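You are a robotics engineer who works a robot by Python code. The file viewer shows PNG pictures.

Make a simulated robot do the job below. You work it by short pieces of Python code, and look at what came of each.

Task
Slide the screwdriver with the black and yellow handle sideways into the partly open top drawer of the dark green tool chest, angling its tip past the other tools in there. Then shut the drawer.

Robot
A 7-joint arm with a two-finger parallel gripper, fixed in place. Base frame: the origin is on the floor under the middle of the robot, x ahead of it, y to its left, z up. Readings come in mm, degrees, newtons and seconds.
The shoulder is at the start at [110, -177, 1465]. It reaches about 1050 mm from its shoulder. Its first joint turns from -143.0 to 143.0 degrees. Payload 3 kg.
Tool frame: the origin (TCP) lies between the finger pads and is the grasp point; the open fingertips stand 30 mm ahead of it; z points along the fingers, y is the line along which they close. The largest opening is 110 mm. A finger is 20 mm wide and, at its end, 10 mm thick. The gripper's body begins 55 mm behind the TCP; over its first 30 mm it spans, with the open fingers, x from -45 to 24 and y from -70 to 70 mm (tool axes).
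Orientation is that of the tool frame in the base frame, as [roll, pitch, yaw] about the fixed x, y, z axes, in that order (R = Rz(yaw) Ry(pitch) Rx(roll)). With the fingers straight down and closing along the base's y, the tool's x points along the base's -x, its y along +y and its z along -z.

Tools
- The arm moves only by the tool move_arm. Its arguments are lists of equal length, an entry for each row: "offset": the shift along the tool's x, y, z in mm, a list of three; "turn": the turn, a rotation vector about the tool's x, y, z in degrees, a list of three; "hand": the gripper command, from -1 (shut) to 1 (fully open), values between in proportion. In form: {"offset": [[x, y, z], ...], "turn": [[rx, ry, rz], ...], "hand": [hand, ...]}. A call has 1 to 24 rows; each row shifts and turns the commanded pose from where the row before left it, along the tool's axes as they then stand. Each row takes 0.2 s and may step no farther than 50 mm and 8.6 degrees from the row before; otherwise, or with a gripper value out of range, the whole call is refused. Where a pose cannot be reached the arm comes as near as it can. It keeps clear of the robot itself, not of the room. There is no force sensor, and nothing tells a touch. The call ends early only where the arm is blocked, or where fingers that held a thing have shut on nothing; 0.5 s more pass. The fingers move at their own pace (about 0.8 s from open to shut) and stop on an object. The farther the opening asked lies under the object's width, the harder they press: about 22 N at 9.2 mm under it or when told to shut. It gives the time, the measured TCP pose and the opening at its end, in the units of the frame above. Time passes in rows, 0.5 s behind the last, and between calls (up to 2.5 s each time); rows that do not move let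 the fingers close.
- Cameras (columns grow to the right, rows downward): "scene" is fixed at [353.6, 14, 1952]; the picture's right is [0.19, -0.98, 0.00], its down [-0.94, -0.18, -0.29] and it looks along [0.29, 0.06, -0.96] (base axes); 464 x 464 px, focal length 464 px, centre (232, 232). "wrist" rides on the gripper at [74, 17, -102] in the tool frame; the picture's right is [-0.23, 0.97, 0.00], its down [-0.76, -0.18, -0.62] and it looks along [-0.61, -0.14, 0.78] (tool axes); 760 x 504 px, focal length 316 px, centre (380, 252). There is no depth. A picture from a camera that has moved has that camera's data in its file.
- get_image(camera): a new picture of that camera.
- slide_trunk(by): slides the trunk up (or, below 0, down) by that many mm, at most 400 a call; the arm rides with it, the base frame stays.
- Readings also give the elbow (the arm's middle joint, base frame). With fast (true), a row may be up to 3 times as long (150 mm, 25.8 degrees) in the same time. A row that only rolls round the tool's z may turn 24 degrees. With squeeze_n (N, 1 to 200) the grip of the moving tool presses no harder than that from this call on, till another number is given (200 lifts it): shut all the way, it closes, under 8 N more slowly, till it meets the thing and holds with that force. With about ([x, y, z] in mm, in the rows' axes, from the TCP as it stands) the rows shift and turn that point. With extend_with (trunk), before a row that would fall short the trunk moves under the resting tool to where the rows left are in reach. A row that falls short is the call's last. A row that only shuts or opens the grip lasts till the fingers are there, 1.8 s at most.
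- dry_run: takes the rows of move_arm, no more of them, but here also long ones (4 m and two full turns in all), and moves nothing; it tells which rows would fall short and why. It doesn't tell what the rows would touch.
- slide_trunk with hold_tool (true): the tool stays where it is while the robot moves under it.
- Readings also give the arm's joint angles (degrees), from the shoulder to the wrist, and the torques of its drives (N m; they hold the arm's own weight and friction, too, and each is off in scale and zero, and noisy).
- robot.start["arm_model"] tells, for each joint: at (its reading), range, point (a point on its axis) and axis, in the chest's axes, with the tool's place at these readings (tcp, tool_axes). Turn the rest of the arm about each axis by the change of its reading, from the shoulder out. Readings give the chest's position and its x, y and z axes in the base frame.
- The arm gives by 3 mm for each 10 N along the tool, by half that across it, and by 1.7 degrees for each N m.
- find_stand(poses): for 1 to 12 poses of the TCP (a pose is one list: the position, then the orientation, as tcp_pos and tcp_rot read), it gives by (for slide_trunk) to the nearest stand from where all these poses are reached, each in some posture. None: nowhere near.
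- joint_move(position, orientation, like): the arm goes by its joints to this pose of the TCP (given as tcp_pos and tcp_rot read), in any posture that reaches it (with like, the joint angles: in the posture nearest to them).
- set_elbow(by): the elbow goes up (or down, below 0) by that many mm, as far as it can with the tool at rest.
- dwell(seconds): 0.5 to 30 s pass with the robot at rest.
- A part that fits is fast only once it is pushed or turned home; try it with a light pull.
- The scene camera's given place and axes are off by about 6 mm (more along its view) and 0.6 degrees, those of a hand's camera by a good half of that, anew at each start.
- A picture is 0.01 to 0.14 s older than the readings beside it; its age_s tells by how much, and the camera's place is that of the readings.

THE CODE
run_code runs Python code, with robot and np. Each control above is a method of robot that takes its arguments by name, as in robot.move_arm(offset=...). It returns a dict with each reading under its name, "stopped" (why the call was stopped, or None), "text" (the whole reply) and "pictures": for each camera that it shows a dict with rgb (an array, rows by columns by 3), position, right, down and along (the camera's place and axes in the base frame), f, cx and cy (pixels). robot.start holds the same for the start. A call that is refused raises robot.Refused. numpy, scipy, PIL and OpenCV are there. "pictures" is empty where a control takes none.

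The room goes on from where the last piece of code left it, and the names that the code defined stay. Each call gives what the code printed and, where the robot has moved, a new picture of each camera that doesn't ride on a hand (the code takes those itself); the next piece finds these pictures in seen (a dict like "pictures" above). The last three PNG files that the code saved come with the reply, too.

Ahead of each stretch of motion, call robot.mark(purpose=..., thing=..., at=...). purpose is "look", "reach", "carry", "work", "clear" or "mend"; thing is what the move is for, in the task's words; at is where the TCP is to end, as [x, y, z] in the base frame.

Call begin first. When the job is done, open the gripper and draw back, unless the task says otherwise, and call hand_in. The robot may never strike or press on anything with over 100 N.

Request:
begin()

```text
The code runs in /workdir/runs/start0.
time_s: 0.0
tcp_pos: [711.0, -272.0, 1132.9]
tcp_rot: [-180.0, -0.2, -180.0]
grip_width: 110.3
joint angles: [60.1, 29.7, -34.4, 7.1, -1.0, -39.4, 8.2]
joint torques: [0.1, 11.74, -0.57, 4.85, -0.03, -0.05, 0.08]
elbow: [495.7, -298.6, 1335.7]
trunk travel left (down, up): [-771.0, 119.0]
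chest position: [3.4, -3.1, 1379.1]
chest axes: [[1.0, 0.0002, -0.0021], [-0.0002, 1.0, 0.002], [0.0021, -0.002, 1.0]]
at 0 s; pictures: scene
```

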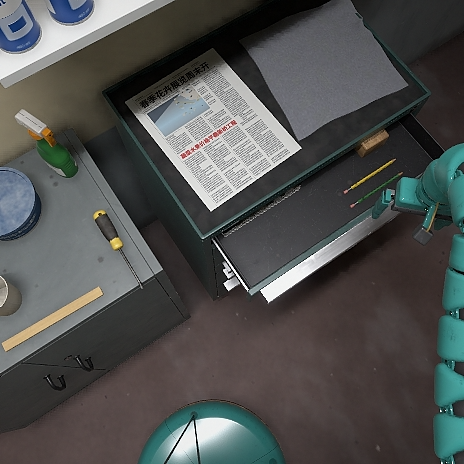

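```python
from PIL import Image
import cv2
print(robot.start.keys())
print(robot.start['text'])
print(robot.start['arm_model'])
s=robot.get_image(camera='scene'); w=robot.get_image(camera='wrist')
S=s['pictures']['scene']; W=w['pictures']['wrist']
for P in (S,W):
    print({k:v for k,v in P.items() if k!='rgb'})
Image.fromarray(S['rgb']).resize((1392,1392),Image.LANCZOS).save('s.png')
Image.fromarray(W['rgb']).resize((1520,1008),Image.LANCZOS).save('w.png')
S0=S;W0=W
```

```text
dict_keys(['stopped', 'text', 'time_s', 'tcp_pos', 'tcp_rot', 'grip_width', 'joint angles', 'joint torques', 'elbow', 'trunk travel left (down, up)', 'chest position', 'chest axes', 'pictures', 'arm_model'])
time_s: 0.0
tcp_pos: [711.0, -272.0, 1132.9]
tcp_rot: [-180.0, -0.2, -180.0]
grip_width: 110.3
joint angles: [60.1, 29.7, -34.4, 7.1, -1.0, -39.4, 8.2]
joint torques: [0.1, 11.74, -0.57, 4.85, -0.03, -0.05, 0.08]
elbow: [495.7, -298.6, 1335.7]
trunk travel left (down, up): [-771.0, 119.0]
chest position: [3.4, -3.1, 1379.1]
chest axes: [[1.0, 0.0002, -0.0021], [-0.0002, 1.0, 0.002], [0.0021, -0.002, 1.0]]
{'at': [60.06, 29.73, -34.37, 7.15, -0.96, -39.42, 8.23], 'range': [[-141.0, 141.0], [-24.0, 37.0], [-36.0, 36.0], [-17.0, 37.0], [-164.0, 164.0], [-39.0, 39.0], [-172.0, 172.0]], 'point': [[107.0, -174.2, 85.7], [151.5, -251.2, -88.7], [242.7, -335.8, -90.1], [493.6, -298.0, -43.0], [550.3, -289.7, -12.0], [706.1, -267.3, -46.6], [706.3, -267.5, -106.6]], 'axis': [[0.0021, -0.002, -1.0], [-2.5996, -1.4974, -0.0023], [-0.0102, 0.0209, -1.9999], [0.6044, -3.9538, -0.0443], [0.8704, 0.1277, 0.4755], [0.4298, -2.969, 0.0107], [0.0028, -0.0032, -1.0]], 'slides': [False, False, False, False, False, False, False], 'tcp': [706.6, -267.9, -241.6], 'tool_axes': [[-1.0, -0.0001, -0.0028], [-0.0001, 1.0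, -0.0032], [0.0028, -0.0032, -1.0]]}
{'position': array([ 353.6,   14. , 1952. ]), 'right': array([ 0.19  , -0.9818,  0.    ]), 'down': array([-0.9386, -0.1817, -0.2933]), 'along': array([ 0.288 ,  0.0557, -0.956 ]), 'f': 464.0, 'cx': 232.0, 'cy': 232.0, 'age_s': 0.124}
{'position': array([ 638.1, -254.3, 1234.9]), 'right': array([2.261e-01, 9.741e-01, 3.000e-04]), 'down': array([ 0.7627, -0.1773,  0.622 ]), 'along': array([ 0.606 , -0.1403, -0.783 ]), 'f': 315.7, 'cx': 380.0, 'cy': 252.0, 'age_s': 0.122}
at 0 s; pictures: s.png, w.png
```

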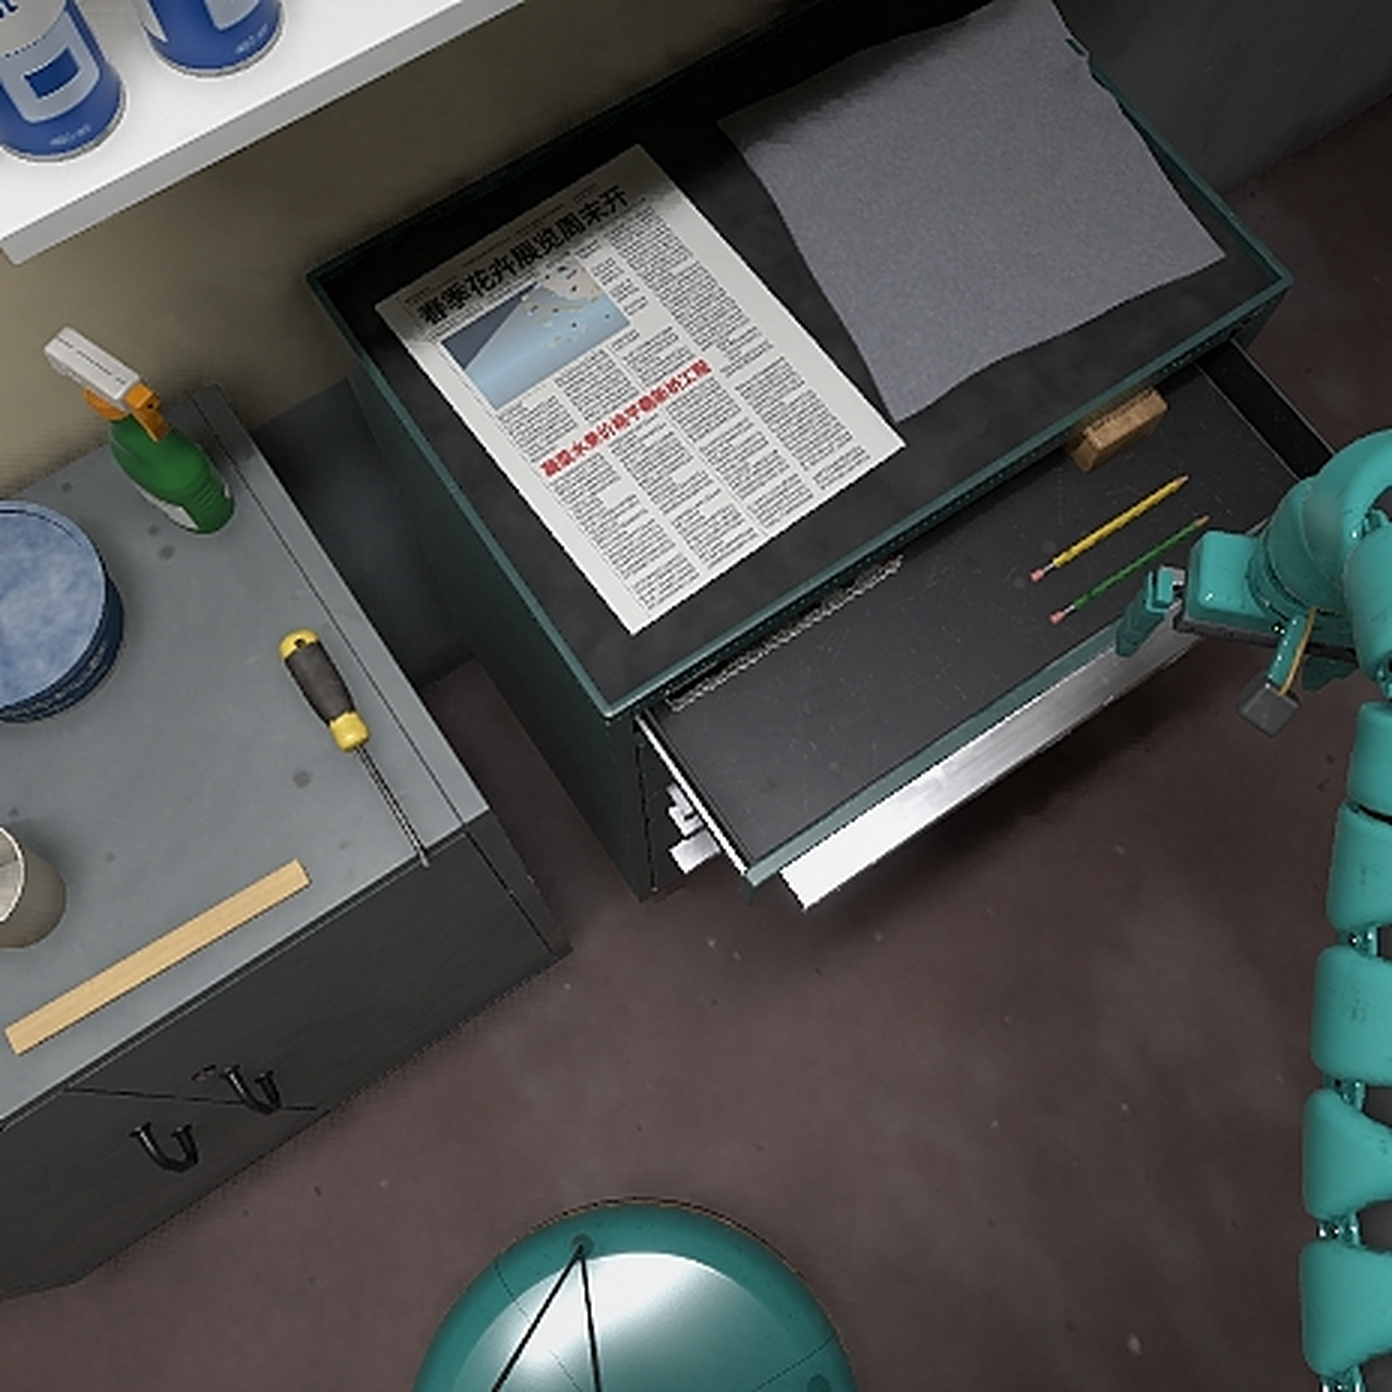

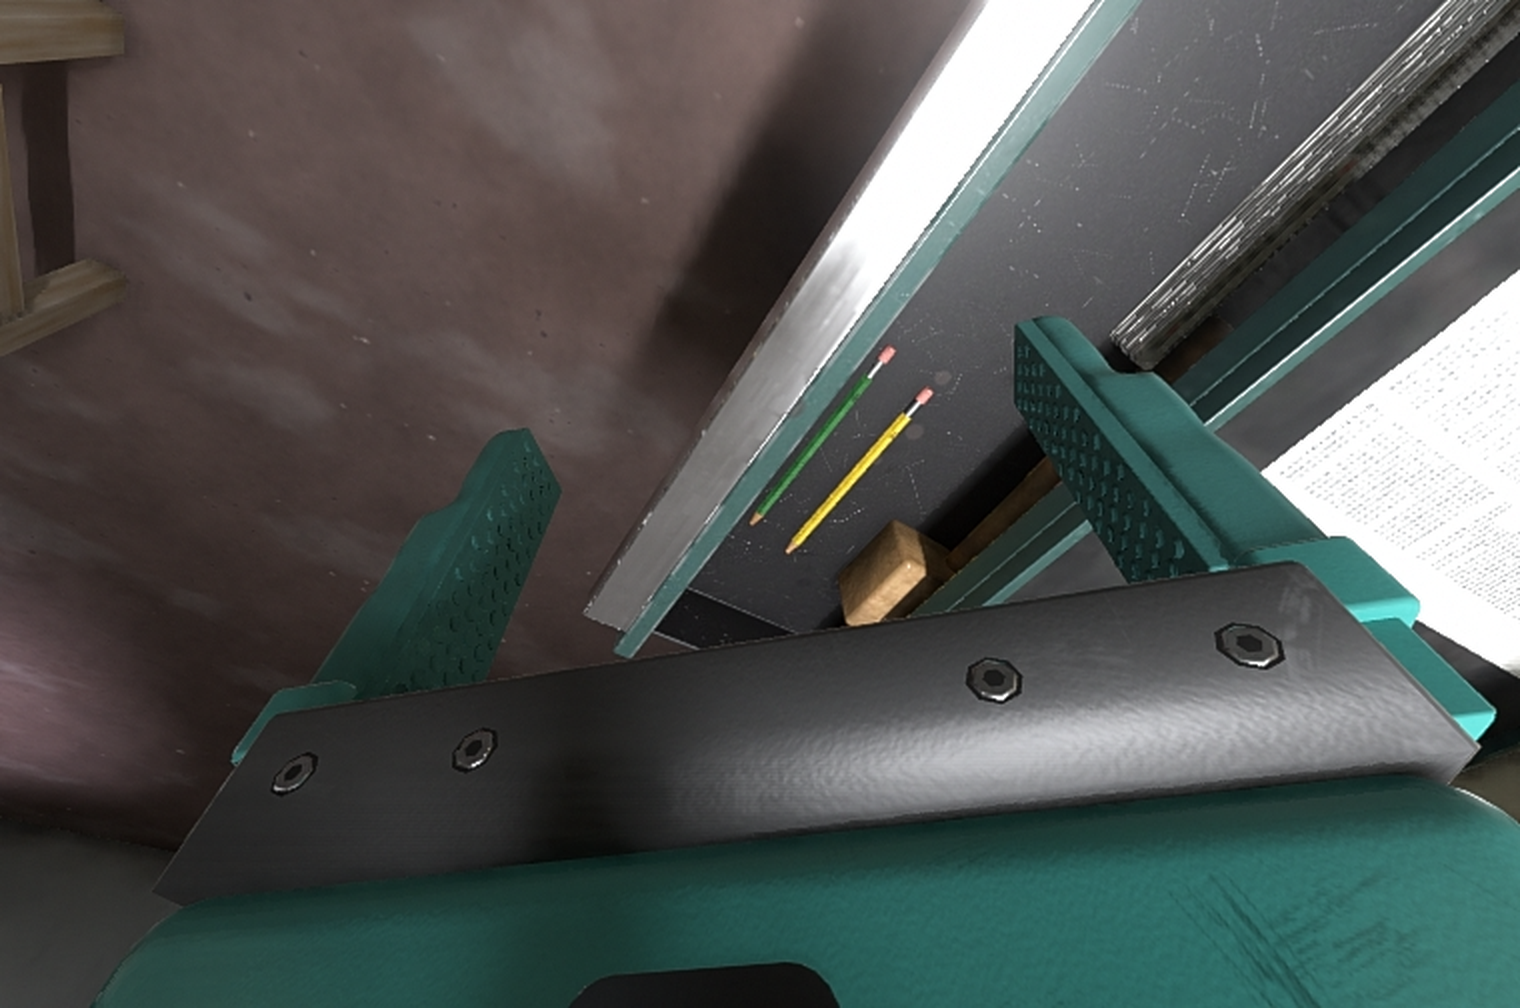

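```python
def ray(P,u,v):
    d=P['along']+P['right']*(u-P['cx'])/P['f']+P['down']*(v-P['cy'])/P['f']
    return np.array(P['position'],float), d/np.linalg.norm(d)
def tri(*obs):
    A=np.zeros((3,3));b=np.zeros(3);rs=[]
    for P,u,v in obs:
        o,d=ray(P,u,v);M=np.eye(3)-np.outer(d,d);A+=M;b+=M@o;rs.append((o,M))
    x=np.linalg.solve(A,b)
    return x.round(1),[round(float(np.linalg.norm(M@(x-o))),1) for o,M in rs]
def onz(P,u,v,z):
    o,d=ray(P,u,v);return (o+d*(z-o[2])/d[2]).round(1)
def proj(P,x):
    q=np.array(x,float)-P['position'];z=q@P['along']
    return np.array([P['cx']+P['f']*(q@P['right'])/z,P['cy']+P['f']*(q@P['down'])/z])
def crop(P,u0,v0,u1,v1,k,name,gamma=1.0,pts=()):
    a=P['rgb'][v0:v1,u0:u1].astype(float)/255
    a=(a**gamma*255).astype(np.uint8)
    a=cv2.resize(a,None,fx=k,fy=k,interpolation=cv2.INTER_CUBIC).copy()
    step=10 if k>=6 else (20 if k>=3 else 50)
    for u in range((u0//step+1)*step,u1,step):
        x=int((u-u0)*k);cv2.line(a,(x,0),(x,8),(255,255,0),1);cv2.putText(a,str(u),(x-12,20),0,0.4,(255,255,0),1)
    for v in range((v0//step+1)*step,v1,step):
        y=int((v-v0)*k);cv2.line(a,(0,y),(8,y),(255,255,0),1);cv2.putText(a,str(v),(10,y+4),0,0.4,(255,255,0),1)
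    for p in pts:
        q=proj(P,p);cv2.circle(a,(int((q[0]-u0)*k),int((q[1]-v0)*k)),4,(255,0,0),1)
    Image.fromarray(a).save(name)
pairs={'yel eraser':((1035,577),(926,393)),'grn eraser':((1055,618),(889,351)),'yel tip':((1188,477),(788,552)),'grn tip':((1208,518),(751,526)),
'metal end':((900,562),(1125,350))}
for k,(a,b) in pairs.items():
    print(k,tri((S0,a[0]/3,a[1]/3),(W0,b[0]/2,b[1]/2)))
crop(S0,190,160,330,320,8,'a.png',0.7)
crop(S0,320,80,464,240,8,'b.png',0.7)
crop(S0,70,190,190,320,9,'c.png',0.8)
```

```text
yel eraser (array([ 853.1, -188.6,  854.5]), [10.6, 10.6])
grn eraser (array([ 822.8, -209.9,  844.9]), [9.7, 9.7])
yel tip (array([ 939.5, -297.5,  899.8]), [7.9, 7.9])
grn tip (array([ 897.8, -313.5,  914.3]), [8.7, 8.7])
metal end (array([840.2, -71.6, 869.3]), [11.9, 11.9])
at 0 s; pictures: a.png, b.png, c.png
```

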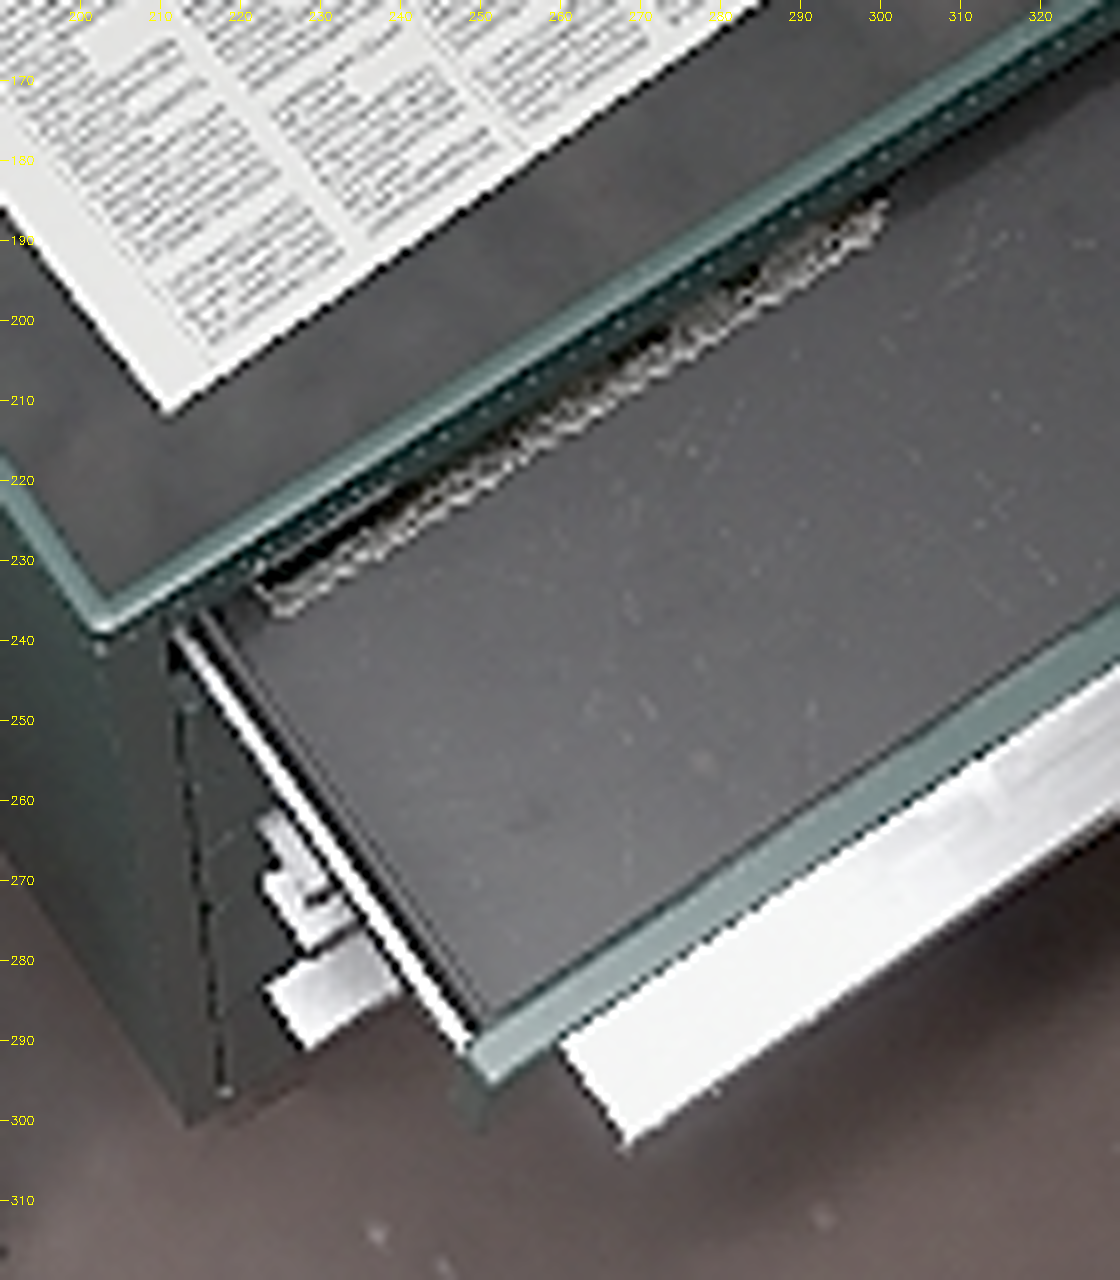

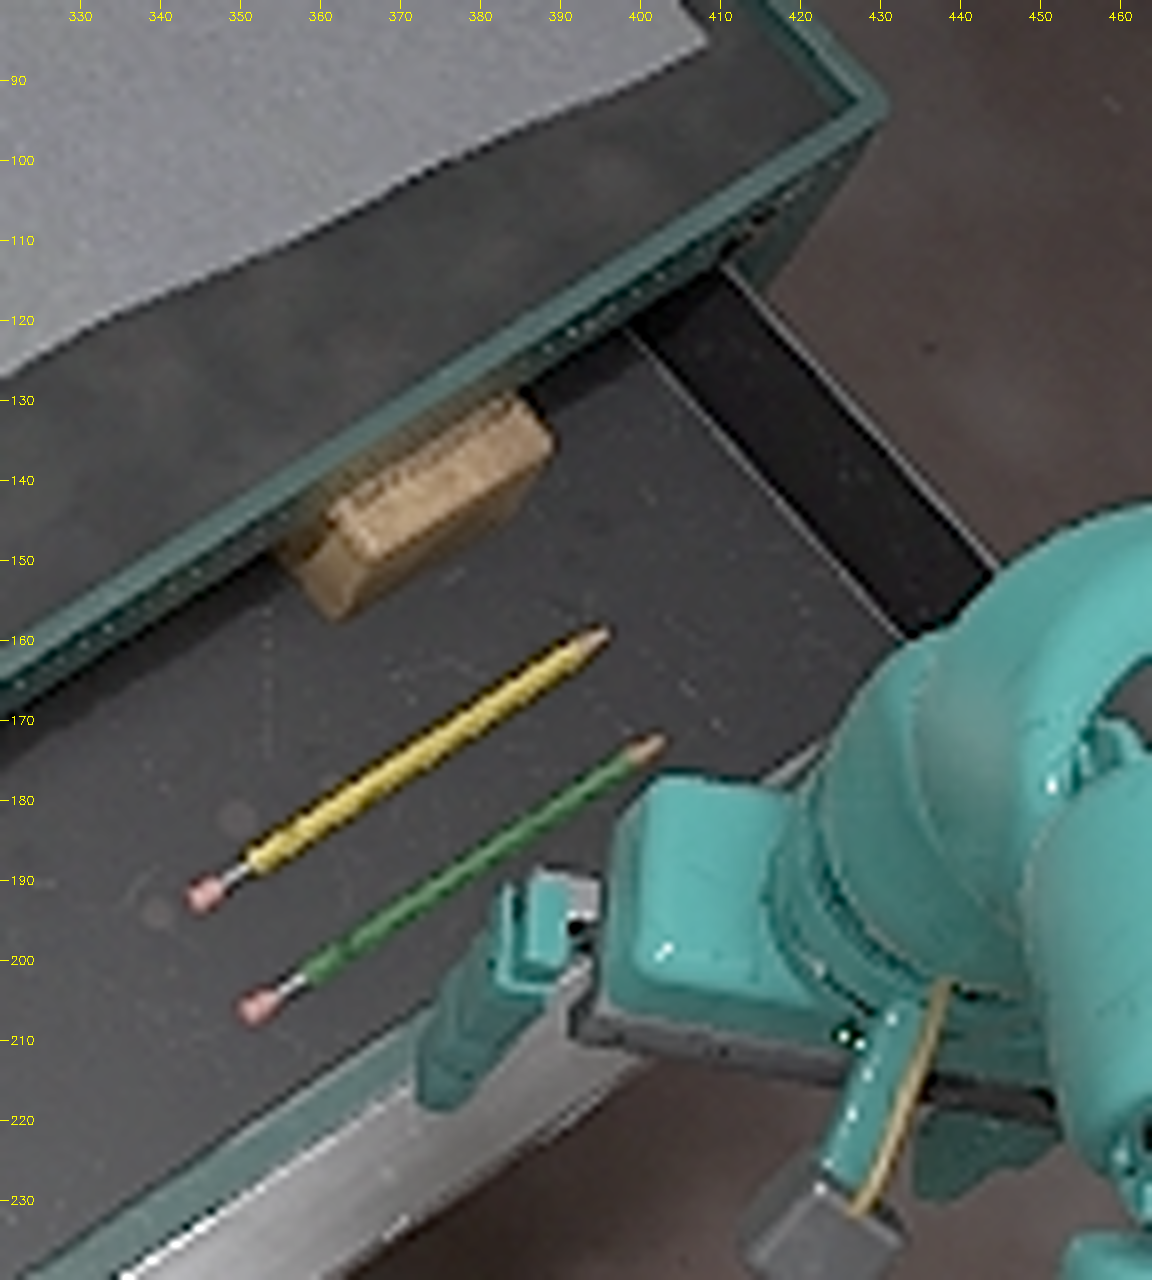

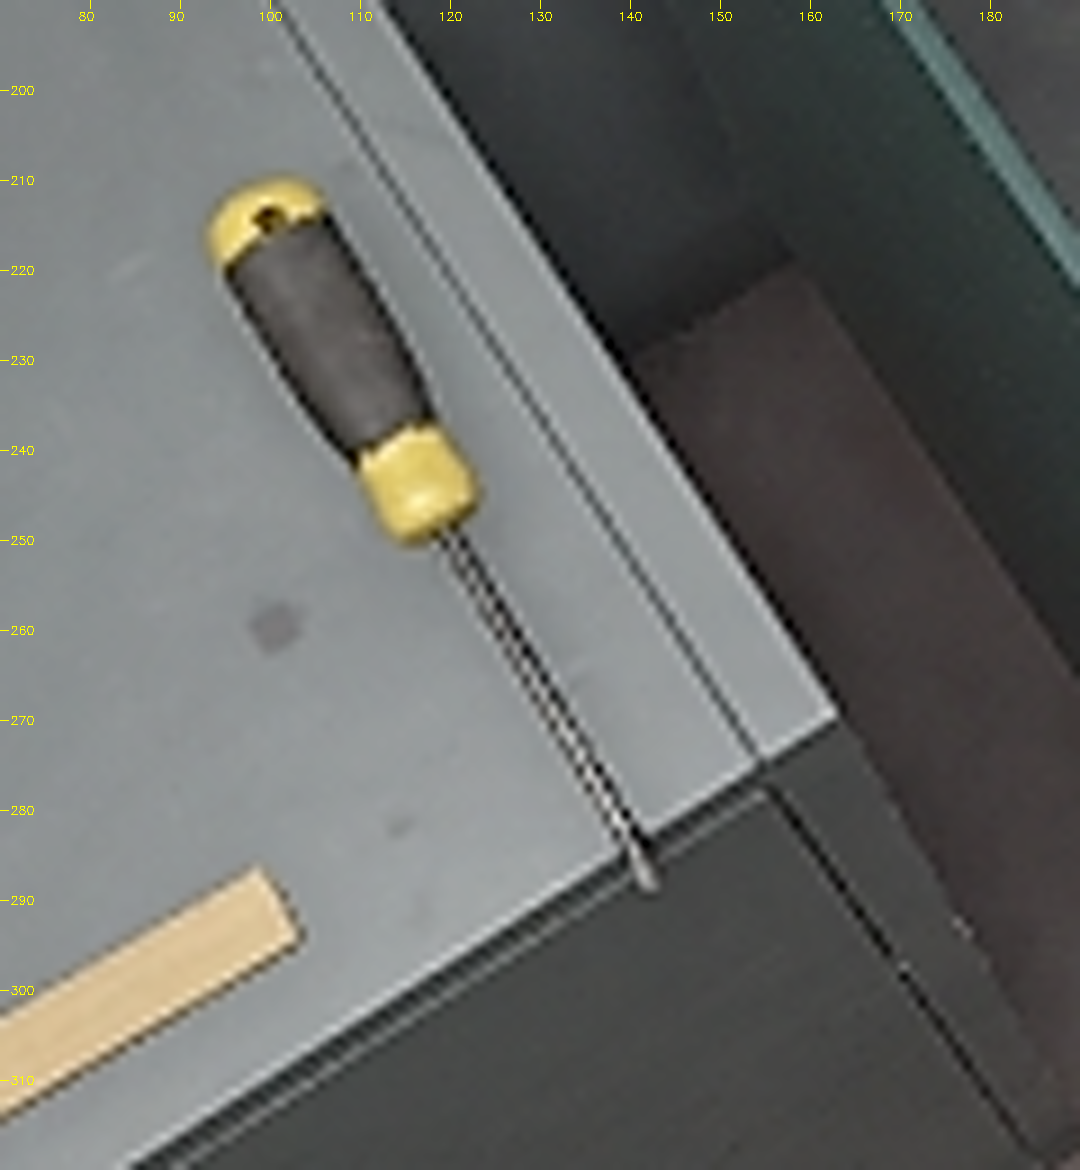

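```python
b=onz(S0,190,316.7,0);print('cab foot',b)
for z in (700,750,800,850,900,950,1000): print(z,onz(S0,163,269.3,z))
b=onz(S0,214,301,0);print('chest foot',b,onz(S0,214,301,100))
for z in (850,900,950,1000,1050): print(z,onz(S0,203,239.5,z),onz(S0,431,93,z),onz(S0,102,91.5,z))
for z in (750,800,850,900):
    a=onz(S0,98,210.5,z);c=onz(S0,142.5,289,z);h=onz(S0,119.5,249,z);print(z,a,h,c,np.linalg.norm(a-c),np.linalg.norm(a-h),np.degrees(np.arctan2(*(c-a)[[1,0]])))
for z in (850,870,890,910):
    print(z,[ (onz(S0,a[0]/3,a[1]/3,z)[:2],onz(W0,b[0]/2,b[1]/2,z)[:2]) for k,(a,b) in pairs.items()])
crop(W0,280,0,760,340,3,'a.png',0.8)
print(proj(S0,[711,-272+60,1103]),proj(S0,[638.1,-254.3,1234.9]))
print(proj(W0,[711-10,-272+55,1103])*2,proj(W0,[711+10,-272+55,1103])*2,proj(W0,[711-10,-272-55,1103])*2,proj(W0,[711+10,-272-55,1103])*2)
```

```text
cab foot [545.9 229.4   0. ]
700 [589.1 253.1 700. ]
750 [579.7 243.6 750. ]
800 [570.3 234.  800. ]
850 [560.9 224.5 850. ]
900 [551.5 214.9 900. ]
950 [542.1 205.4 950. ]
1000 [ 532.7  195.8 1000. ]
chest foot [629.  144.4   0. ] [614.9 137.7 100. ]
850 [652.9 144.9 850. ] [1179.5 -380.7  850. ] [1013.1  504.3  850. ]
900 [639.3 139.  900. ] [1142.1 -362.8  900. ] [983.2 482.  900. ]
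950 [625.8 133.  950. ] [1104.6 -344.9  950. ] [953.3 459.8 950. ]
1000 [ 612.2  127.1 1000. ] [1067.1 -327.  1000. ] [ 923.3  437.5 1000. ]
1050 [ 598.6  121.1 1050. ] [1029.6 -309.1 1050. ] [ 893.4  415.3 1050. ]
750 [706.4 457.4 750. ] [611.7 370.9 750. ] [518.4 283.9 750. ] 255.82464697522795 128.25887883495625 -137.29693966916085
800 [691.7 439.  800. ] [600.9 356.1 800. ] [511.6 272.7 800. ] 245.13608465503404 122.9514131679665 -137.2813621823441
850 [677.1 420.5 850. ] [590.2 341.3 850. ] [504.7 261.4 850. ] 234.59447990095595 117.5765707953757 -137.29751248327509
900 [662.4 402.1 900. ] [579.4 326.4 900. ] [497.9 250.2 900. ] 223.90591774225175 112.33650341718851 -137.28048532468188
850 [(array([ 844.3, -184.7]), array([ 867.3, -190.9])), (array([ 810.5, -205.7]), array([ 830.8, -212.4])), (array([ 962.6, -304.2]), array([ 990.7, -312.2])), (array([ 927. , -324.6]), array([ 956.3, -335.4])), (array([836.1, -70. ]), array([864.9, -62.4]))]
870 [(array([ 835.4, -181.1]), array([ 855.4, -194.2])), (array([ 802.3, -201.7]), array([ 820.8, -214.6])), (array([ 951.6, -298.4]), array([ 972.4, -309.1])), (array([ 916.6, -318.4]), array([ 939.7, -331.2])), (array([827.3, -68.4]), array([853.1, -72.3]))]
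890 [(array([ 826.5, -177.5]), array([ 843.5, -197.5])), (array([ 794. , -197.7]), array([ 810.8, -216.7])), (array([ 940.5, -292.7]), array([ 954.1, -306.1])), (array([ 906.2, -312.3]), array([ 923.2, -326.9])), (array([818.6, -66.9]), array([841.3, -82.3]))]
910 [(array([ 817.6, -173.9]), array([ 831.6, -200.8])), (array([ 785.7, -193.8]), array([ 800.7, -218.9])), (array([ 929.5, -286.9]), array([ 935.8, -303.1])), (array([ 895.8, -306.1]), array([ 906.7, -322.7])), (array([809.8, -65.4]), array([829.5, -92.3]))]
[381.07516317 208.65576182] [427.74656382 227.09439801]
[994.2493137  315.35585154] [994.35781728 395.72804718] [524.11274343 415.79154126] [559.01576081 481.15188089]
at 0 s; pictures: a.png
```

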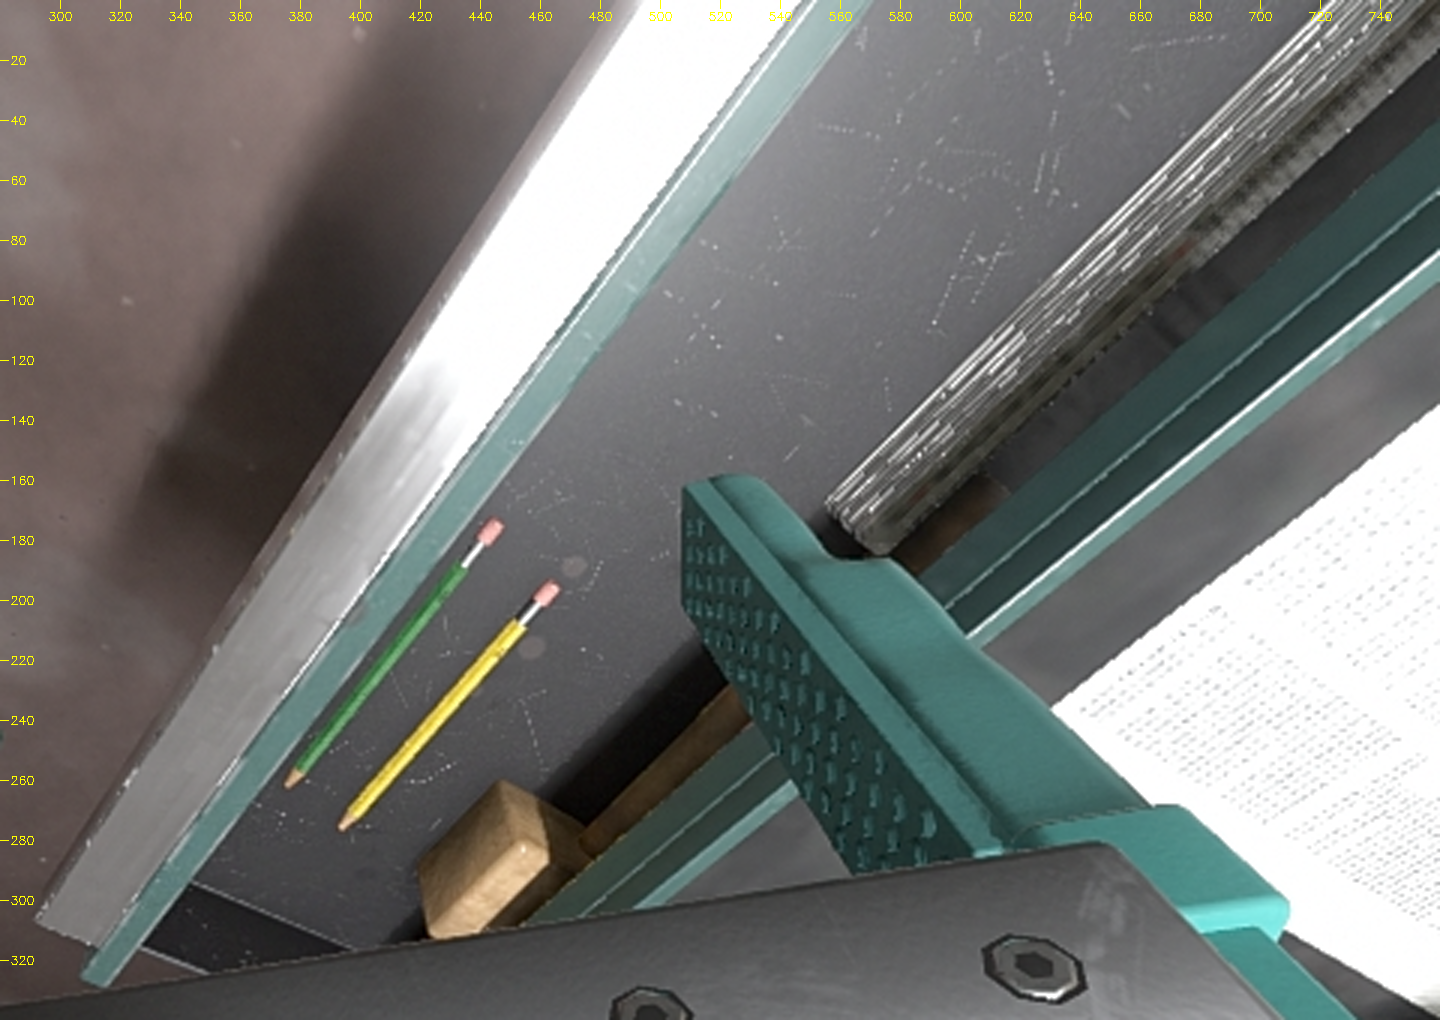

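```python
from scipy.spatial.transform import Rotation as Rot, Slerp
def Rof(rpy): return Rot.from_euler('xyz',rpy,degrees=True)
def Rdown(xdir,tilt=0,side=0):
    # tool x points to heading xdir (deg); tilt>0: tool x dips below the horizon
    a=np.radians(xdir);x=np.array([np.cos(a),np.sin(a),0]);z=np.array([0,0,-1.]);y=np.cross(z,x)
    R=Rot.from_matrix(np.c_[x,y,z])
    return R*Rot.from_rotvec([0,-np.radians(tilt),0])*Rot.from_rotvec([np.radians(side),0,0])
def rpy(R): return R.as_euler('xyz',degrees=True).round(2).tolist()
last=robot.start
def cur(): return np.array(last['tcp_pos'],float),Rof(last['tcp_rot'])
def rows(poses,p0=None,R0=None):
    if p0 is None: p0,R0=cur()
    off=[];tr=[]
    for p,R in poses:
        off.append(R0.inv().apply(np.array(p,float)-p0).round(3).tolist());tr.append((R0.inv()*R).as_rotvec(degrees=True).round(3).tolist());p0,R0=np.array(p,float),R
    return off,tr
def dry(poses,h=1):
    o,t=rows(poses);r=robot.dry_run(offset=o,turn=t,hand=[h]*len(o));print(r['text']);return r
print(Rdown(180).as_matrix().round(2),Rdown(180,20).as_matrix().round(2))
P=[([660,40,1110],Rdown(205)),([625,372,1010],Rdown(222.7)),([633,380,885],Rdown(222.7)),([633,380,1060],Rdown(222.7)),([610,30,1060],Rdown(315)),([640,-10,890],Rdown(315)),([640,-10,1020],Rdown(315)),([680,-290,1020],Rdown(225)),([680,-290,920],Rdown(225)),([830,-140,920],Rdown(225))]
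dry(P)
print(robot.find_stand(poses=[list(p)+rpy(R) for p,R in P])['text'])
for z in (1300,1400,1500): 
    q=onz(S0,3,80,z);print(q,0.707*(q[0]+q[1]))
print(onz(S0,68,170,860))
```

```text
[[-1.  0.  0.]
 [ 0.  1.  0.]
 [ 0.  0. -1.]] [[-0.94  0.    0.34]
 [ 0.    1.   -0.  ]
 [-0.34  0.   -0.94]]
would fall short: row 1, 2, 3, 4, 5, 6, 7, 8, 9, 10 (row 1: joint 3, 6 at its end (1 is at the shoulder); short by 283.0 mm and 22.0 degrees; no clear posture reaches the last pose from here; it does with the tool turned by [0.0, -15.0, 0.0] degrees about the base axes; with extend_with the robot looks for a place from which the rows are in reach)
by: None
[ 734.   468.8 1300. ] 850.3795999999999
[ 675.7  399.  1400. ] 759.8129
[ 617.3  329.3 1500. ] 669.2461999999999
[766.  522.6 860. ]
at 0 s; pictures: scene
```

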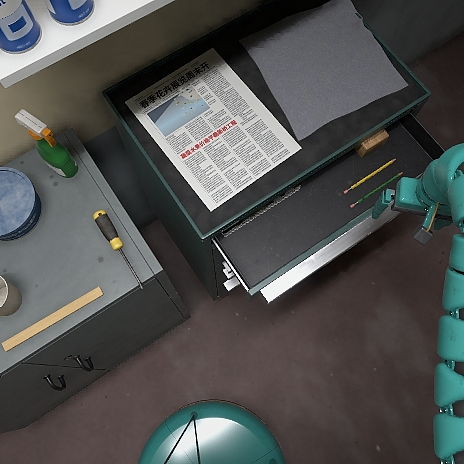

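```python
for p,R in P:
    print(p,rpy(R),robot.find_stand(poses=[list(p)+rpy(R)])['text'])
for xd in (222.7,42.7):
  for tilt in (-30,-15,0,15,30):
    print(xd,tilt,robot.find_stand(poses=[[633,380,885]+rpy(Rdown(xd,tilt))])['text'])
r=dry(P[:1]);print(r.keys())
```

```text
[660, 40, 1110] [-180.0, 0.0, -155.0] by: -100.0
[625, 372, 1010] [-180.0, 0.0, -137.3] by: None
[633, 380, 885] [-180.0, 0.0, -137.3] by: None
[633, 380, 1060] [-180.0, 0.0, -137.3] by: None
[610, 30, 1060] [180.0, 0.0, -45.0] by: 100.0
[640, -10, 890] [180.0, 0.0, -45.0] by: 0.0
[640, -10, 1020] [180.0, 0.0, -45.0] by: 100.0
[680, -290, 1020] [-180.0, 0.0, -135.0] by: 100.0
[680, -290, 920] [-180.0, 0.0, -135.0] by: 0.0
[830, -140, 920] [-180.0, 0.0, -135.0] by: None
222.7 -30 by: None
222.7 -15 by: None
222.7 0 by: None
222.7 15 by: None
222.7 30 by: -300.0
42.7 -30 by: -300.0
42.7 -15 by: None
42.7 0 by: None
42.7 15 by: None
42.7 30 by: None
would fall short: row 1 (row 1: joint 3, 6 at its end (1 is at the shoulder); short by 283.0 mm and 22.0 degrees; the last pose is in reach with the trunk moved by -100.0 mm; with extend_with the robot looks for a place from which the rows are in reach)
dict_keys(['stopped', 'text', 'would fall short', 'pictures'])
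at 0 s; pictures: scene
```

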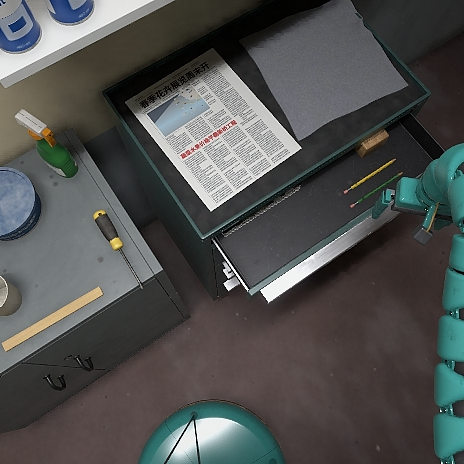

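```python
from scipy.optimize import least_squares
AM=robot.start['arm_model'];q0=np.array(AM['at']);rng=np.array(AM['range']);PT=np.array(AM['point']);AX=np.array(AM['axis'])
CH=np.array(robot.start['chest position']);CA=np.array(robot.start['chest axes']).T
def fk(q,dz=0,allp=False):
    R=np.eye(3);t=np.zeros(3);pts=[]
    for i in range(7):
        pts.append(R@PT[i]+t)
        Ri=Rot.from_rotvec(AX[i]*np.radians(q[i]-q0[i])).as_matrix()
        t=t+R@(PT[i]-Ri@PT[i]);R=R@Ri
    p=R@np.array(AM['tcp'])+t;Rt=R@np.array(AM['tool_axes']).T
    f=lambda x:CA@x+CH+[0,0,dz]
    if allp: return np.array([f(x) for x in pts+[p]])
    return f(p),Rot.from_matrix(CA@Rt)
print(fk(q0,0,True).round(0)); print(fk(np.zeros(7),0,True).round(0), rpy(fk(np.zeros(7))[1]))
def ik(p,R,dz,qi,reg=0.02):
    def res(q):
        pp,RR=fk(q,dz)
        return np.r_[pp-p,(RR*R.inv()).as_rotvec(degrees=True)*5,reg*(q-qi)*np.linalg.norm(AX,axis=1)]
    r=least_squares(res,np.clip(qi,rng[:,0]+1e-3,rng[:,1]-1e-3),bounds=(rng[:,0],rng[:,1]))
    return r.x,np.linalg.norm(r.fun[:6])
rs=np.random.RandomState(0)
for tilt in (0,15,30,45):
  for dz in (0,-150,-300,-450):
    sols=[]
    for k in range(5):
        qi=np.array([rs.uniform(-60,40),rs.uniform(0,35),rs.uniform(-30,10),rs.uniform(0,20),0,rs.uniform(-39,0),0])
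        q,e=ik(np.array([633,380,885.]),Rdown(222.7,tilt),dz,qi,0.002);sols.append((round(e,1),q.round(0).tolist()))
    sols.sort();print(tilt,dz,sols[:2])
```

```text
[[ 111. -177. 1464.]
 [ 155. -254. 1290.]
 [ 246. -339. 1288.]
 [ 497. -301. 1334.]
 [ 554. -293. 1365.]
 [ 709. -270. 1330.]
 [ 710. -270. 1270.]
 [ 710. -270. 1135.]]
[[ 111. -177. 1464.]
 [ 199. -177. 1290.]
 [ 199. -141. 1171.]
 [ 247. -141.  917.]
 [ 247. -141.  852.]
 [ 142. -141.  730.]
 [ 142. -141.  670.]
 [ 141. -141.  535.]] [180.0, -0.02, -179.99]
0 0 [(np.float64(96.6), [-37.0, 21.0, -5.0, 9.0, -4.0, -30.0, 3.0]), (np.float64(96.6), [-37.0, 21.0, -5.0, 9.0, -4.0, -30.0, 3.0])]
0 -150 [(np.float64(70.4), [-37.0, 26.0, -5.0, 9.0, -2.0, -35.0, 3.0]), (np.float64(70.4), [-37.0, 26.0, -5.0, 9.0, -2.0, -35.0, 3.0])]
0 -300 [(np.float64(73.1), [-37.0, 30.0, -5.0, 9.0, 0.0, -39.0, 4.0]), (np.float64(73.1), [-37.0, 30.0, -5.0, 9.0, 0.0, -39.0, 4.0])]
0 -450 [(np.float64(107.2), [-36.0, 36.0, -5.0, 6.0, 3.0, -39.0, 5.0]), (np.float64(107.2), [-36.0, 36.0, -5.0, 6.0, 3.0, -39.0, 5.0])]
15 0 [(np.float64(60.1), [-37.0, 21.0, -5.0, 9.0, -5.0, -26.0, 3.0]), (np.float64(60.1), [-37.0, 21.0, -5.0, 9.0, -5.0, -26.0, 3.0])]
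15 -150 [(np.float64(29.9), [-37.0, 25.0, -5.0, 9.0, -4.0, -32.0, 4.0]), (np.float64(29.9), [-37.0, 25.0, -5.0, 9.0, -4.0, -32.0, 4.0])]
15 -300 [(np.float64(31.0), [-37.0, 30.0, -5.0, 9.0, -1.0, -36.0, 4.0]), (np.float64(31.0), [-37.0, 30.0, -5.0, 9.0, -1.0, -36.0, 4.0])]
15 -450 [(np.float64(61.4), [-37.0, 35.0, -5.0, 9.0, 2.0, -39.0, 5.0]), (np.float64(61.4), [-37.0, 35.0, -5.0, 9.0, 2.0, -39.0, 5.0])]
30 0 [(np.float64(29.1), [-38.0, 20.0, -5.0, 9.0, -7.0, -21.0, 3.0]), (np.float64(29.1), [-38.0, 20.0, -5.0, 9.0, -7.0, -21.0, 3.0])]
30 -150 [(np.float64(0.0), [-28.0, 26.0, -13.0, 5.0, -10.0, -24.0, 10.0]), (np.float64(0.0), [-27.0, 26.0, -14.0, 6.0, -11.0, -24.0, 10.0])]
30 -300 [(np.float64(0.0), [-41.0, 27.0, -3.0, 15.0, -3.0, -37.0, 2.0]), (np.float64(0.0), [-40.0, 33.0, -3.0, 3.0, -1.0, -27.0, 4.0])]
30 -450 [(np.float64(19.5), [-37.0, 34.0, -5.0, 9.0, -0.0, -36.0, 5.0]), (np.float64(19.5), [-37.0, 34.0, -5.0, 9.0, -0.0, -36.0, 5.0])]
45 0 [(np.float64(7.5), [-38.0, 19.0, -5.0, 9.0, -9.0, -16.0, 5.0]), (np.float64(7.5), [-38.0, 19.0, -5.0, 9.0, -9.0, -16.0, 5.0])]
45 -150 [(np.float64(0.0), [-43.0, 29.0, -1.0, -2.0, -5.0, -11.0, 6.0]), (np.float64(0.0), [-39.0, 29.0, -5.0, -2.0, -9.0, -11.0, 12.0])]
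45 -300 [(np.float64(0.0), [-39.0, 35.0, -5.0, -4.0, -3.0, -15.0, 7.0]), (np.float64(0.0), [-33.0, 23.0, -12.0, 22.0, -16.0, -36.0, -3.0])]
45 -450 [(np.float64(0.0), [-58.0, 36.0, 9.0, 4.0, -3.0, -27.0, -5.0]), (np.float64(0.0), [-32.0, 30.0, -10.0, 17.0, -8.0, -38.0, 4.0])]
at 0 s; pictures: none, as the robot has not moved
```

```python
def st(s,t,z): return np.array([0.70711*(s+t),0.70711*(s-t),z])
def ikm(p,R,dz,qi):
    # prefers mid-range joints
    mid=rng.mean(1);half=(rng[:,1]-rng[:,0])/2
    def res(q):
        pp,RR=fk(q,dz)
        return np.r_[pp-p,(RR*R.inv()).as_rotvec(degrees=True)*5,0.01*(q-qi)*np.linalg.norm(AX,axis=1),1.0*((q-mid)/half)**4]
    r=least_squares(res,np.clip(qi,rng[:,0]+1e-3,rng[:,1]-1e-3),bounds=(rng[:,0],rng[:,1]))
    return r.x,np.linalg.norm(r.fun[:6])
TI=32
K=[('pre',np.array([633,380,885.])-150*Rdown(222.7,TI).as_matrix()[:,2],Rdown(222.7,TI)),('grasp',[633,380,885],Rdown(222.7,TI)),('lift',[625,350,1000],Rdown(225,TI)),('mid',[640,170,1040],Rdown(270,TI)),('over',st(450,470,1020),Rdown(315,TI+10)),('in',st(450,490,890),Rdown(315,TI)),('up',st(450,520,1000),Rdown(315,TI)),('mid2',st(350,620,1000),Rdown(270,25)),('front',st(310,686,920),Rdown(225,20)),('shut',st(490,686,920),Rdown(225,20))]
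for dz in (-100,-150,-200,-250,-300):
    q=np.array([-20,26,-15,5,-10,-24,10.]);print('dz',dz)
    for n,p,R in K:
        q,e=ikm(np.array(p,float),R,dz,q);print('  ',n,round(e,1),q.round(0))
```

```text
dz -100
   pre 0.0 [-13.  35. -25.  -5.   1. -16.  22.]
   grasp 0.0 [-33.  24.  -9.   6. -10. -22.   8.]
   lift 0.0 [-12.  31. -23.   1.  -6. -22.  15.]
   mid 0.0 [ 27.  33. -31.   1.  35. -26. -55.]
   over 0.0 [  24.   31.  -16.   -0.   37.  -38. -119.]
   in 0.0 [  17.   27.  -12.    0.   21.  -34. -126.]
   up 0.0 [  15.   31.   -9.   -0.   26.  -38. -126.]
   mid2 0.0 [  39.   35.  -16.   -7.   34.  -26. -106.]
   front 0.0 [ 43.  32. -17.  -8.  25. -18. -68.]
   shut 0.1 [ 13.  25.  -5.   7.  13. -31. -46.]
dz -150
   pre 0.0 [ -1.  37. -32.  -1.   6. -21.  24.]
   grasp 0.0 [-25.  26. -15.   5. -12. -23.  12.]
   lift 0.0 [ -7.  32. -26.   3.  -4. -25.  15.]
   mid 0.0 [ 31.  33. -33.   4.  35. -30. -47.]
   over 0.0 [  19.   33.  -12.   -2.   39.  -39. -121.]
   in 0.0 [  17.   29.  -13.   -1.   25.  -34. -126.]
   up 0.0 [  13.   33.   -8.   -0.   28.  -39. -125.]
   mid2 0.0 [   9.   37.    6.   -8.   19.  -29. -113.]
   front 0.0 [ -5.  34.  19.  -6.  13. -23. -83.]
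   shut 0.0 [  6.  28.   0.   5.  16. -31. -49.]
dz -200
   pre 0.0 [  7.  37. -35.   4.   6. -28.  26.]
   grasp 0.0 [-19.  27. -20.   6. -13. -25.  14.]
   lift 0.0 [ -5.  32. -27.   6.  -3. -29.  15.]
   mid 0.0 [ 30.  33. -32.   8.  35. -34. -40.]
   over 11.2 [  14.   36.   -9.   -4.   39.  -39. -123.]
   in 0.0 [  16.   32.  -12.   -2.   27.  -35. -126.]
   up 11.1 [  12.   35.   -7.   -2.   30.  -39. -125.]
   mid2 0.0 [ -15.   37.   21.   -2.    9.  -36. -112.]
   front 0.0 [-19.  34.  28.  -1.   9. -30. -81.]
   shut 0.0 [  3.  30.   2.   5.  16. -33. -49.]
dz -250
   pre 2.3 [  1.  29. -36.  15. -19. -39.  14.]
   grasp 0.0 [-17.  27. -22.  10. -15. -31.  11.]
   lift 0.0 [ -8.  32. -25.   9.  -2. -33.  13.]
   mid 0.0 [ 26.  34. -28.  10.  40. -37. -35.]
   over 31.9 [  22.   37.  -13.   -3.   47.  -39. -118.]
   in 0.0 [  20.   33.  -14.   -2.   31.  -37. -122.]
   up 26.5 [  14.   37.   -8.   -2.   33.  -39. -124.]
   mid2 20.4 [ -12.   37.   19.    0.   12.  -39. -109.]
   front 0.0 [-23.  36.  29.   1.   5. -33. -78.]
   shut 0.0 [  6.  31.   0.   6.  16. -35. -46.]
dz -300
   pre 0.0 [  3.  36. -32.  11.   4. -37.  23.]
   grasp 0.0 [-18.  30. -20.   8.  -8. -31.  13.]
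   lift 0.0 [-13.  34. -20.   9.   3. -35.  11.]
   mid 0.0 [ 19.  36. -23.  10.  46. -39. -34.]
   over 62.8 [  36.   37.  -21.    0.   60.  -39. -105.]
   in 0.0 [  23.   35.  -16.   -0.   36.  -39. -117.]
   up 59.2 [  24.   37.  -13.   -1.   42.  -39. -117.]
   mid2 19.1 [ 61.  37. -27.   6.  51. -39. -71.]
   front 0.0 [ 75.  36. -35.   6.  33. -35. -34.]
   shut 3.5 [ 11.  31.  -3.   9.  17. -38. -40.]
at 0 s; pictures: none, as the robot has not moved
```

```python
def ease(n,a=0.25):
    t=(np.arange(n)+0.5)/n;v=np.minimum(1,np.minimum(t,1-t)/a);return np.cumsum(v)/v.sum()
Rg=Rdown(222.7,30)
pre=np.array([633,380,885.])-140*Rg.as_matrix()[:,2]+[0,0,130]
qp,e=ikm(pre,Rg,0,np.array([-8,35,-28,-3,3,-19,22.]));print(pre,qp,e)
p0,R0=cur();d0=p0-fk(q0)[0]
path=[]
for u in ease(22):
    p,R=fk(q0+(qp-q0)*u);path.append((p+d0*(1-u),R))
o,t=rows(path);print(np.linalg.norm(o,axis=1).max(),np.linalg.norm(t,axis=1).max())
print(np.array([p for p,R in path]).round(0)[::3])
dry(path);
```

```text
[ 581.55597834  332.52882311 1136.24355653] [ -9.35218823  35.38890322 -26.45884065  -2.67281074   2.47078714
 -20.29883599  21.05826482] 0.009040751410904985
40.55632475952425 3.3221237183464436
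[[ 712. -269. 1133.]
 [ 727. -220. 1128.]
 [ 743. -114. 1121.]
 [ 738.    2. 1118.]
 [ 711.  117. 1119.]
 [ 661.  226. 1125.]
 [ 604.  307. 1133.]
 [ 582.  333. 1136.]]
every row is in reach
at 0 s; pictures: scene
```

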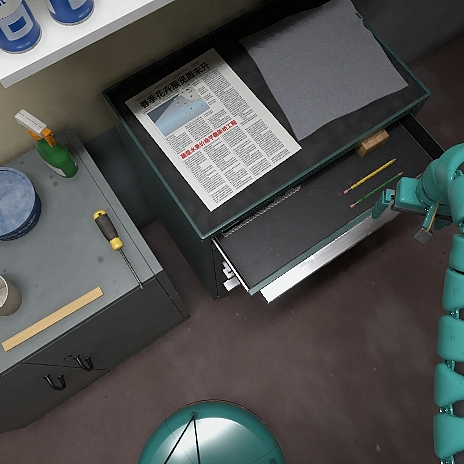

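```python
def go(path,h,**kw):
    global last
    o,t=rows(path)
    hs=list(h) if hasattr(h,'__len__') else [h]*len(o)
    r=robot.move_arm(offset=o,turn=t,hand=[float(x) for x in hs],**kw);last=r;print(r['text']);print('stopped',r['stopped']);return r
def wpic(name='w.png',g=1.0):
    W=robot.get_image(camera='wrist')['pictures']['wrist']
    crop(W,0,0,760,504,2,name,g);return W
robot.mark(purpose='reach',thing='screwdriver with the black and yellow handle',at=[633,380,885])
r=go(path,np.linspace(1,0.4,len(path)))
W1=wpic()
```

```text
time_s: 5.8
tcp_pos: [581.0, 332.9, 1137.0]
tcp_rot: [179.9, 30.1, -137.4]
grip_width: 76.0
joint angles: [-17.0, 19.2, -29.9, 17.6, -40.0, -34.9, -1.3]
joint torques: [-0.16, 15.53, -4.95, 3.98, -0.07, 0.5, 0.03]
elbow: [348.3, 130.0, 1234.4]
joints allow a turn about the tool's z of: [170.0, -170.0]
trunk travel left (down, up): [-771.0, 119.0]
chest position: [2.3, 0.1, 1378.9]
chest axes: [[1.0, 0.0, -0.0015], [0.0, 1.0, -0.0001], [0.0015, 0.0001, 1.0]]
stopped None
at 6 s; pictures: scene, w.png
```

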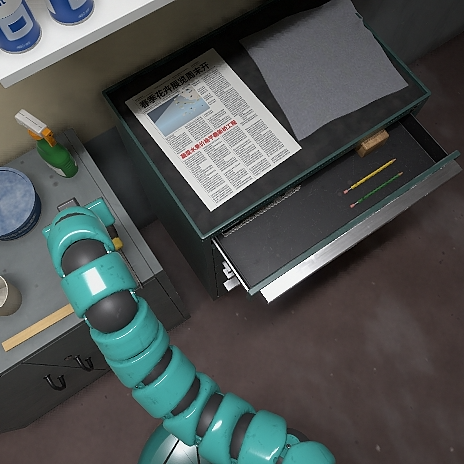

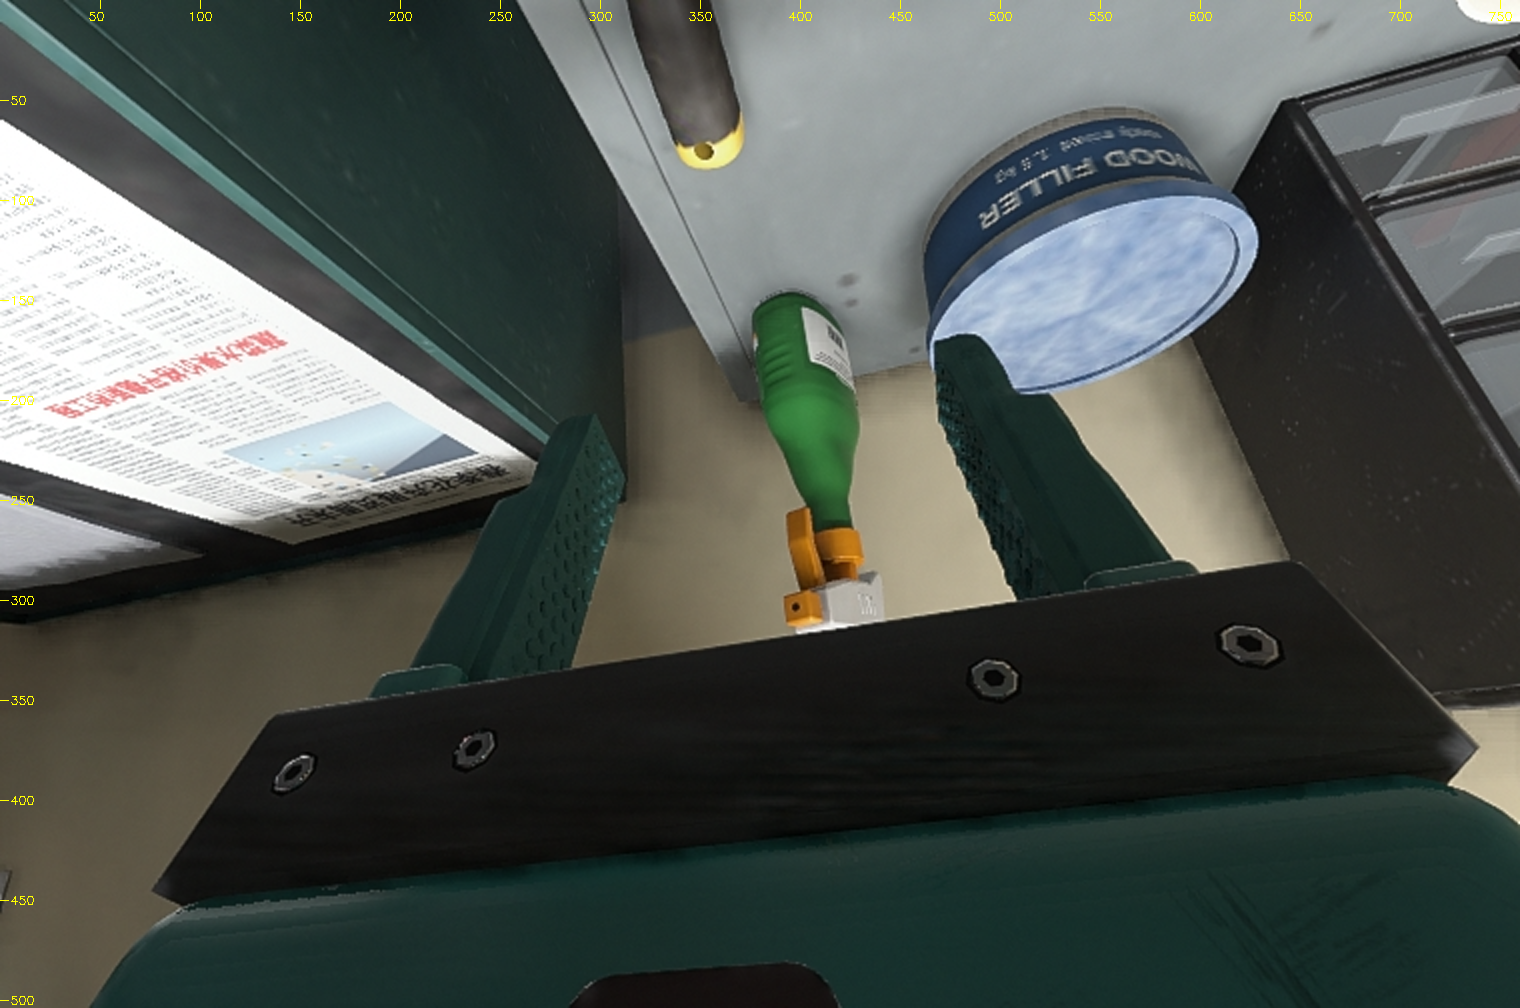

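```python
S1=seen['scene'];L1=last
print('hole',tri((S0,100,214.3),(W1,352,75.5)))
print('spot1',tri((S0,167/3,551/3),(W1,424.5,140)))
print('spot2',tri((S0,152/3,527/3),(W1,426,151.5)))
print('spot3',tri((S0,68/3,486/3),(W1,457.5,175)))
print('paper corner',tri((S0,638/3,144/3),(W1,146,273)))
print('cloth corner',tri((S0,718/3,122/3),(W1,103,277)))
print('red start',tri((S0,546/3,469/3),(W1,136,170.5)))
print('red end',tri((S0,705/3,367/3),(W1,30,208)))
print(fk(np.array(last['joint angles']))[0])
crop(W1,240,0,500,260,5,'a.png',0.7)
crop(S0,10,100,130,260,8,'b.png',0.9)
```

```text
hole (array([634.8, 366.3, 968. ]), [3.7, 3.7])
spot1 (array([706.5, 509.6, 918.8]), [5.0, 5.0])
spot2 (array([725.9, 529.1, 915.3]), [5.5, 5.5])
spot3 (array([748.1, 608.3, 915.5]), [5.1, 5.1])
paper corner (array([1110.6,  210.6,  978.2]), [1.0, 1.0])
cloth corner (array([1146.1,  149.9,  977.1]), [1.6, 1.6])
red start (array([803.2, 218.4, 981.4]), [0.2, 0.2])
red end (array([917.5, 117.9, 976.7]), [2.8, 2.8])
[ 570.62955357  365.05294916 1086.50080216]
at 6 s; pictures: a.png, b.png
```

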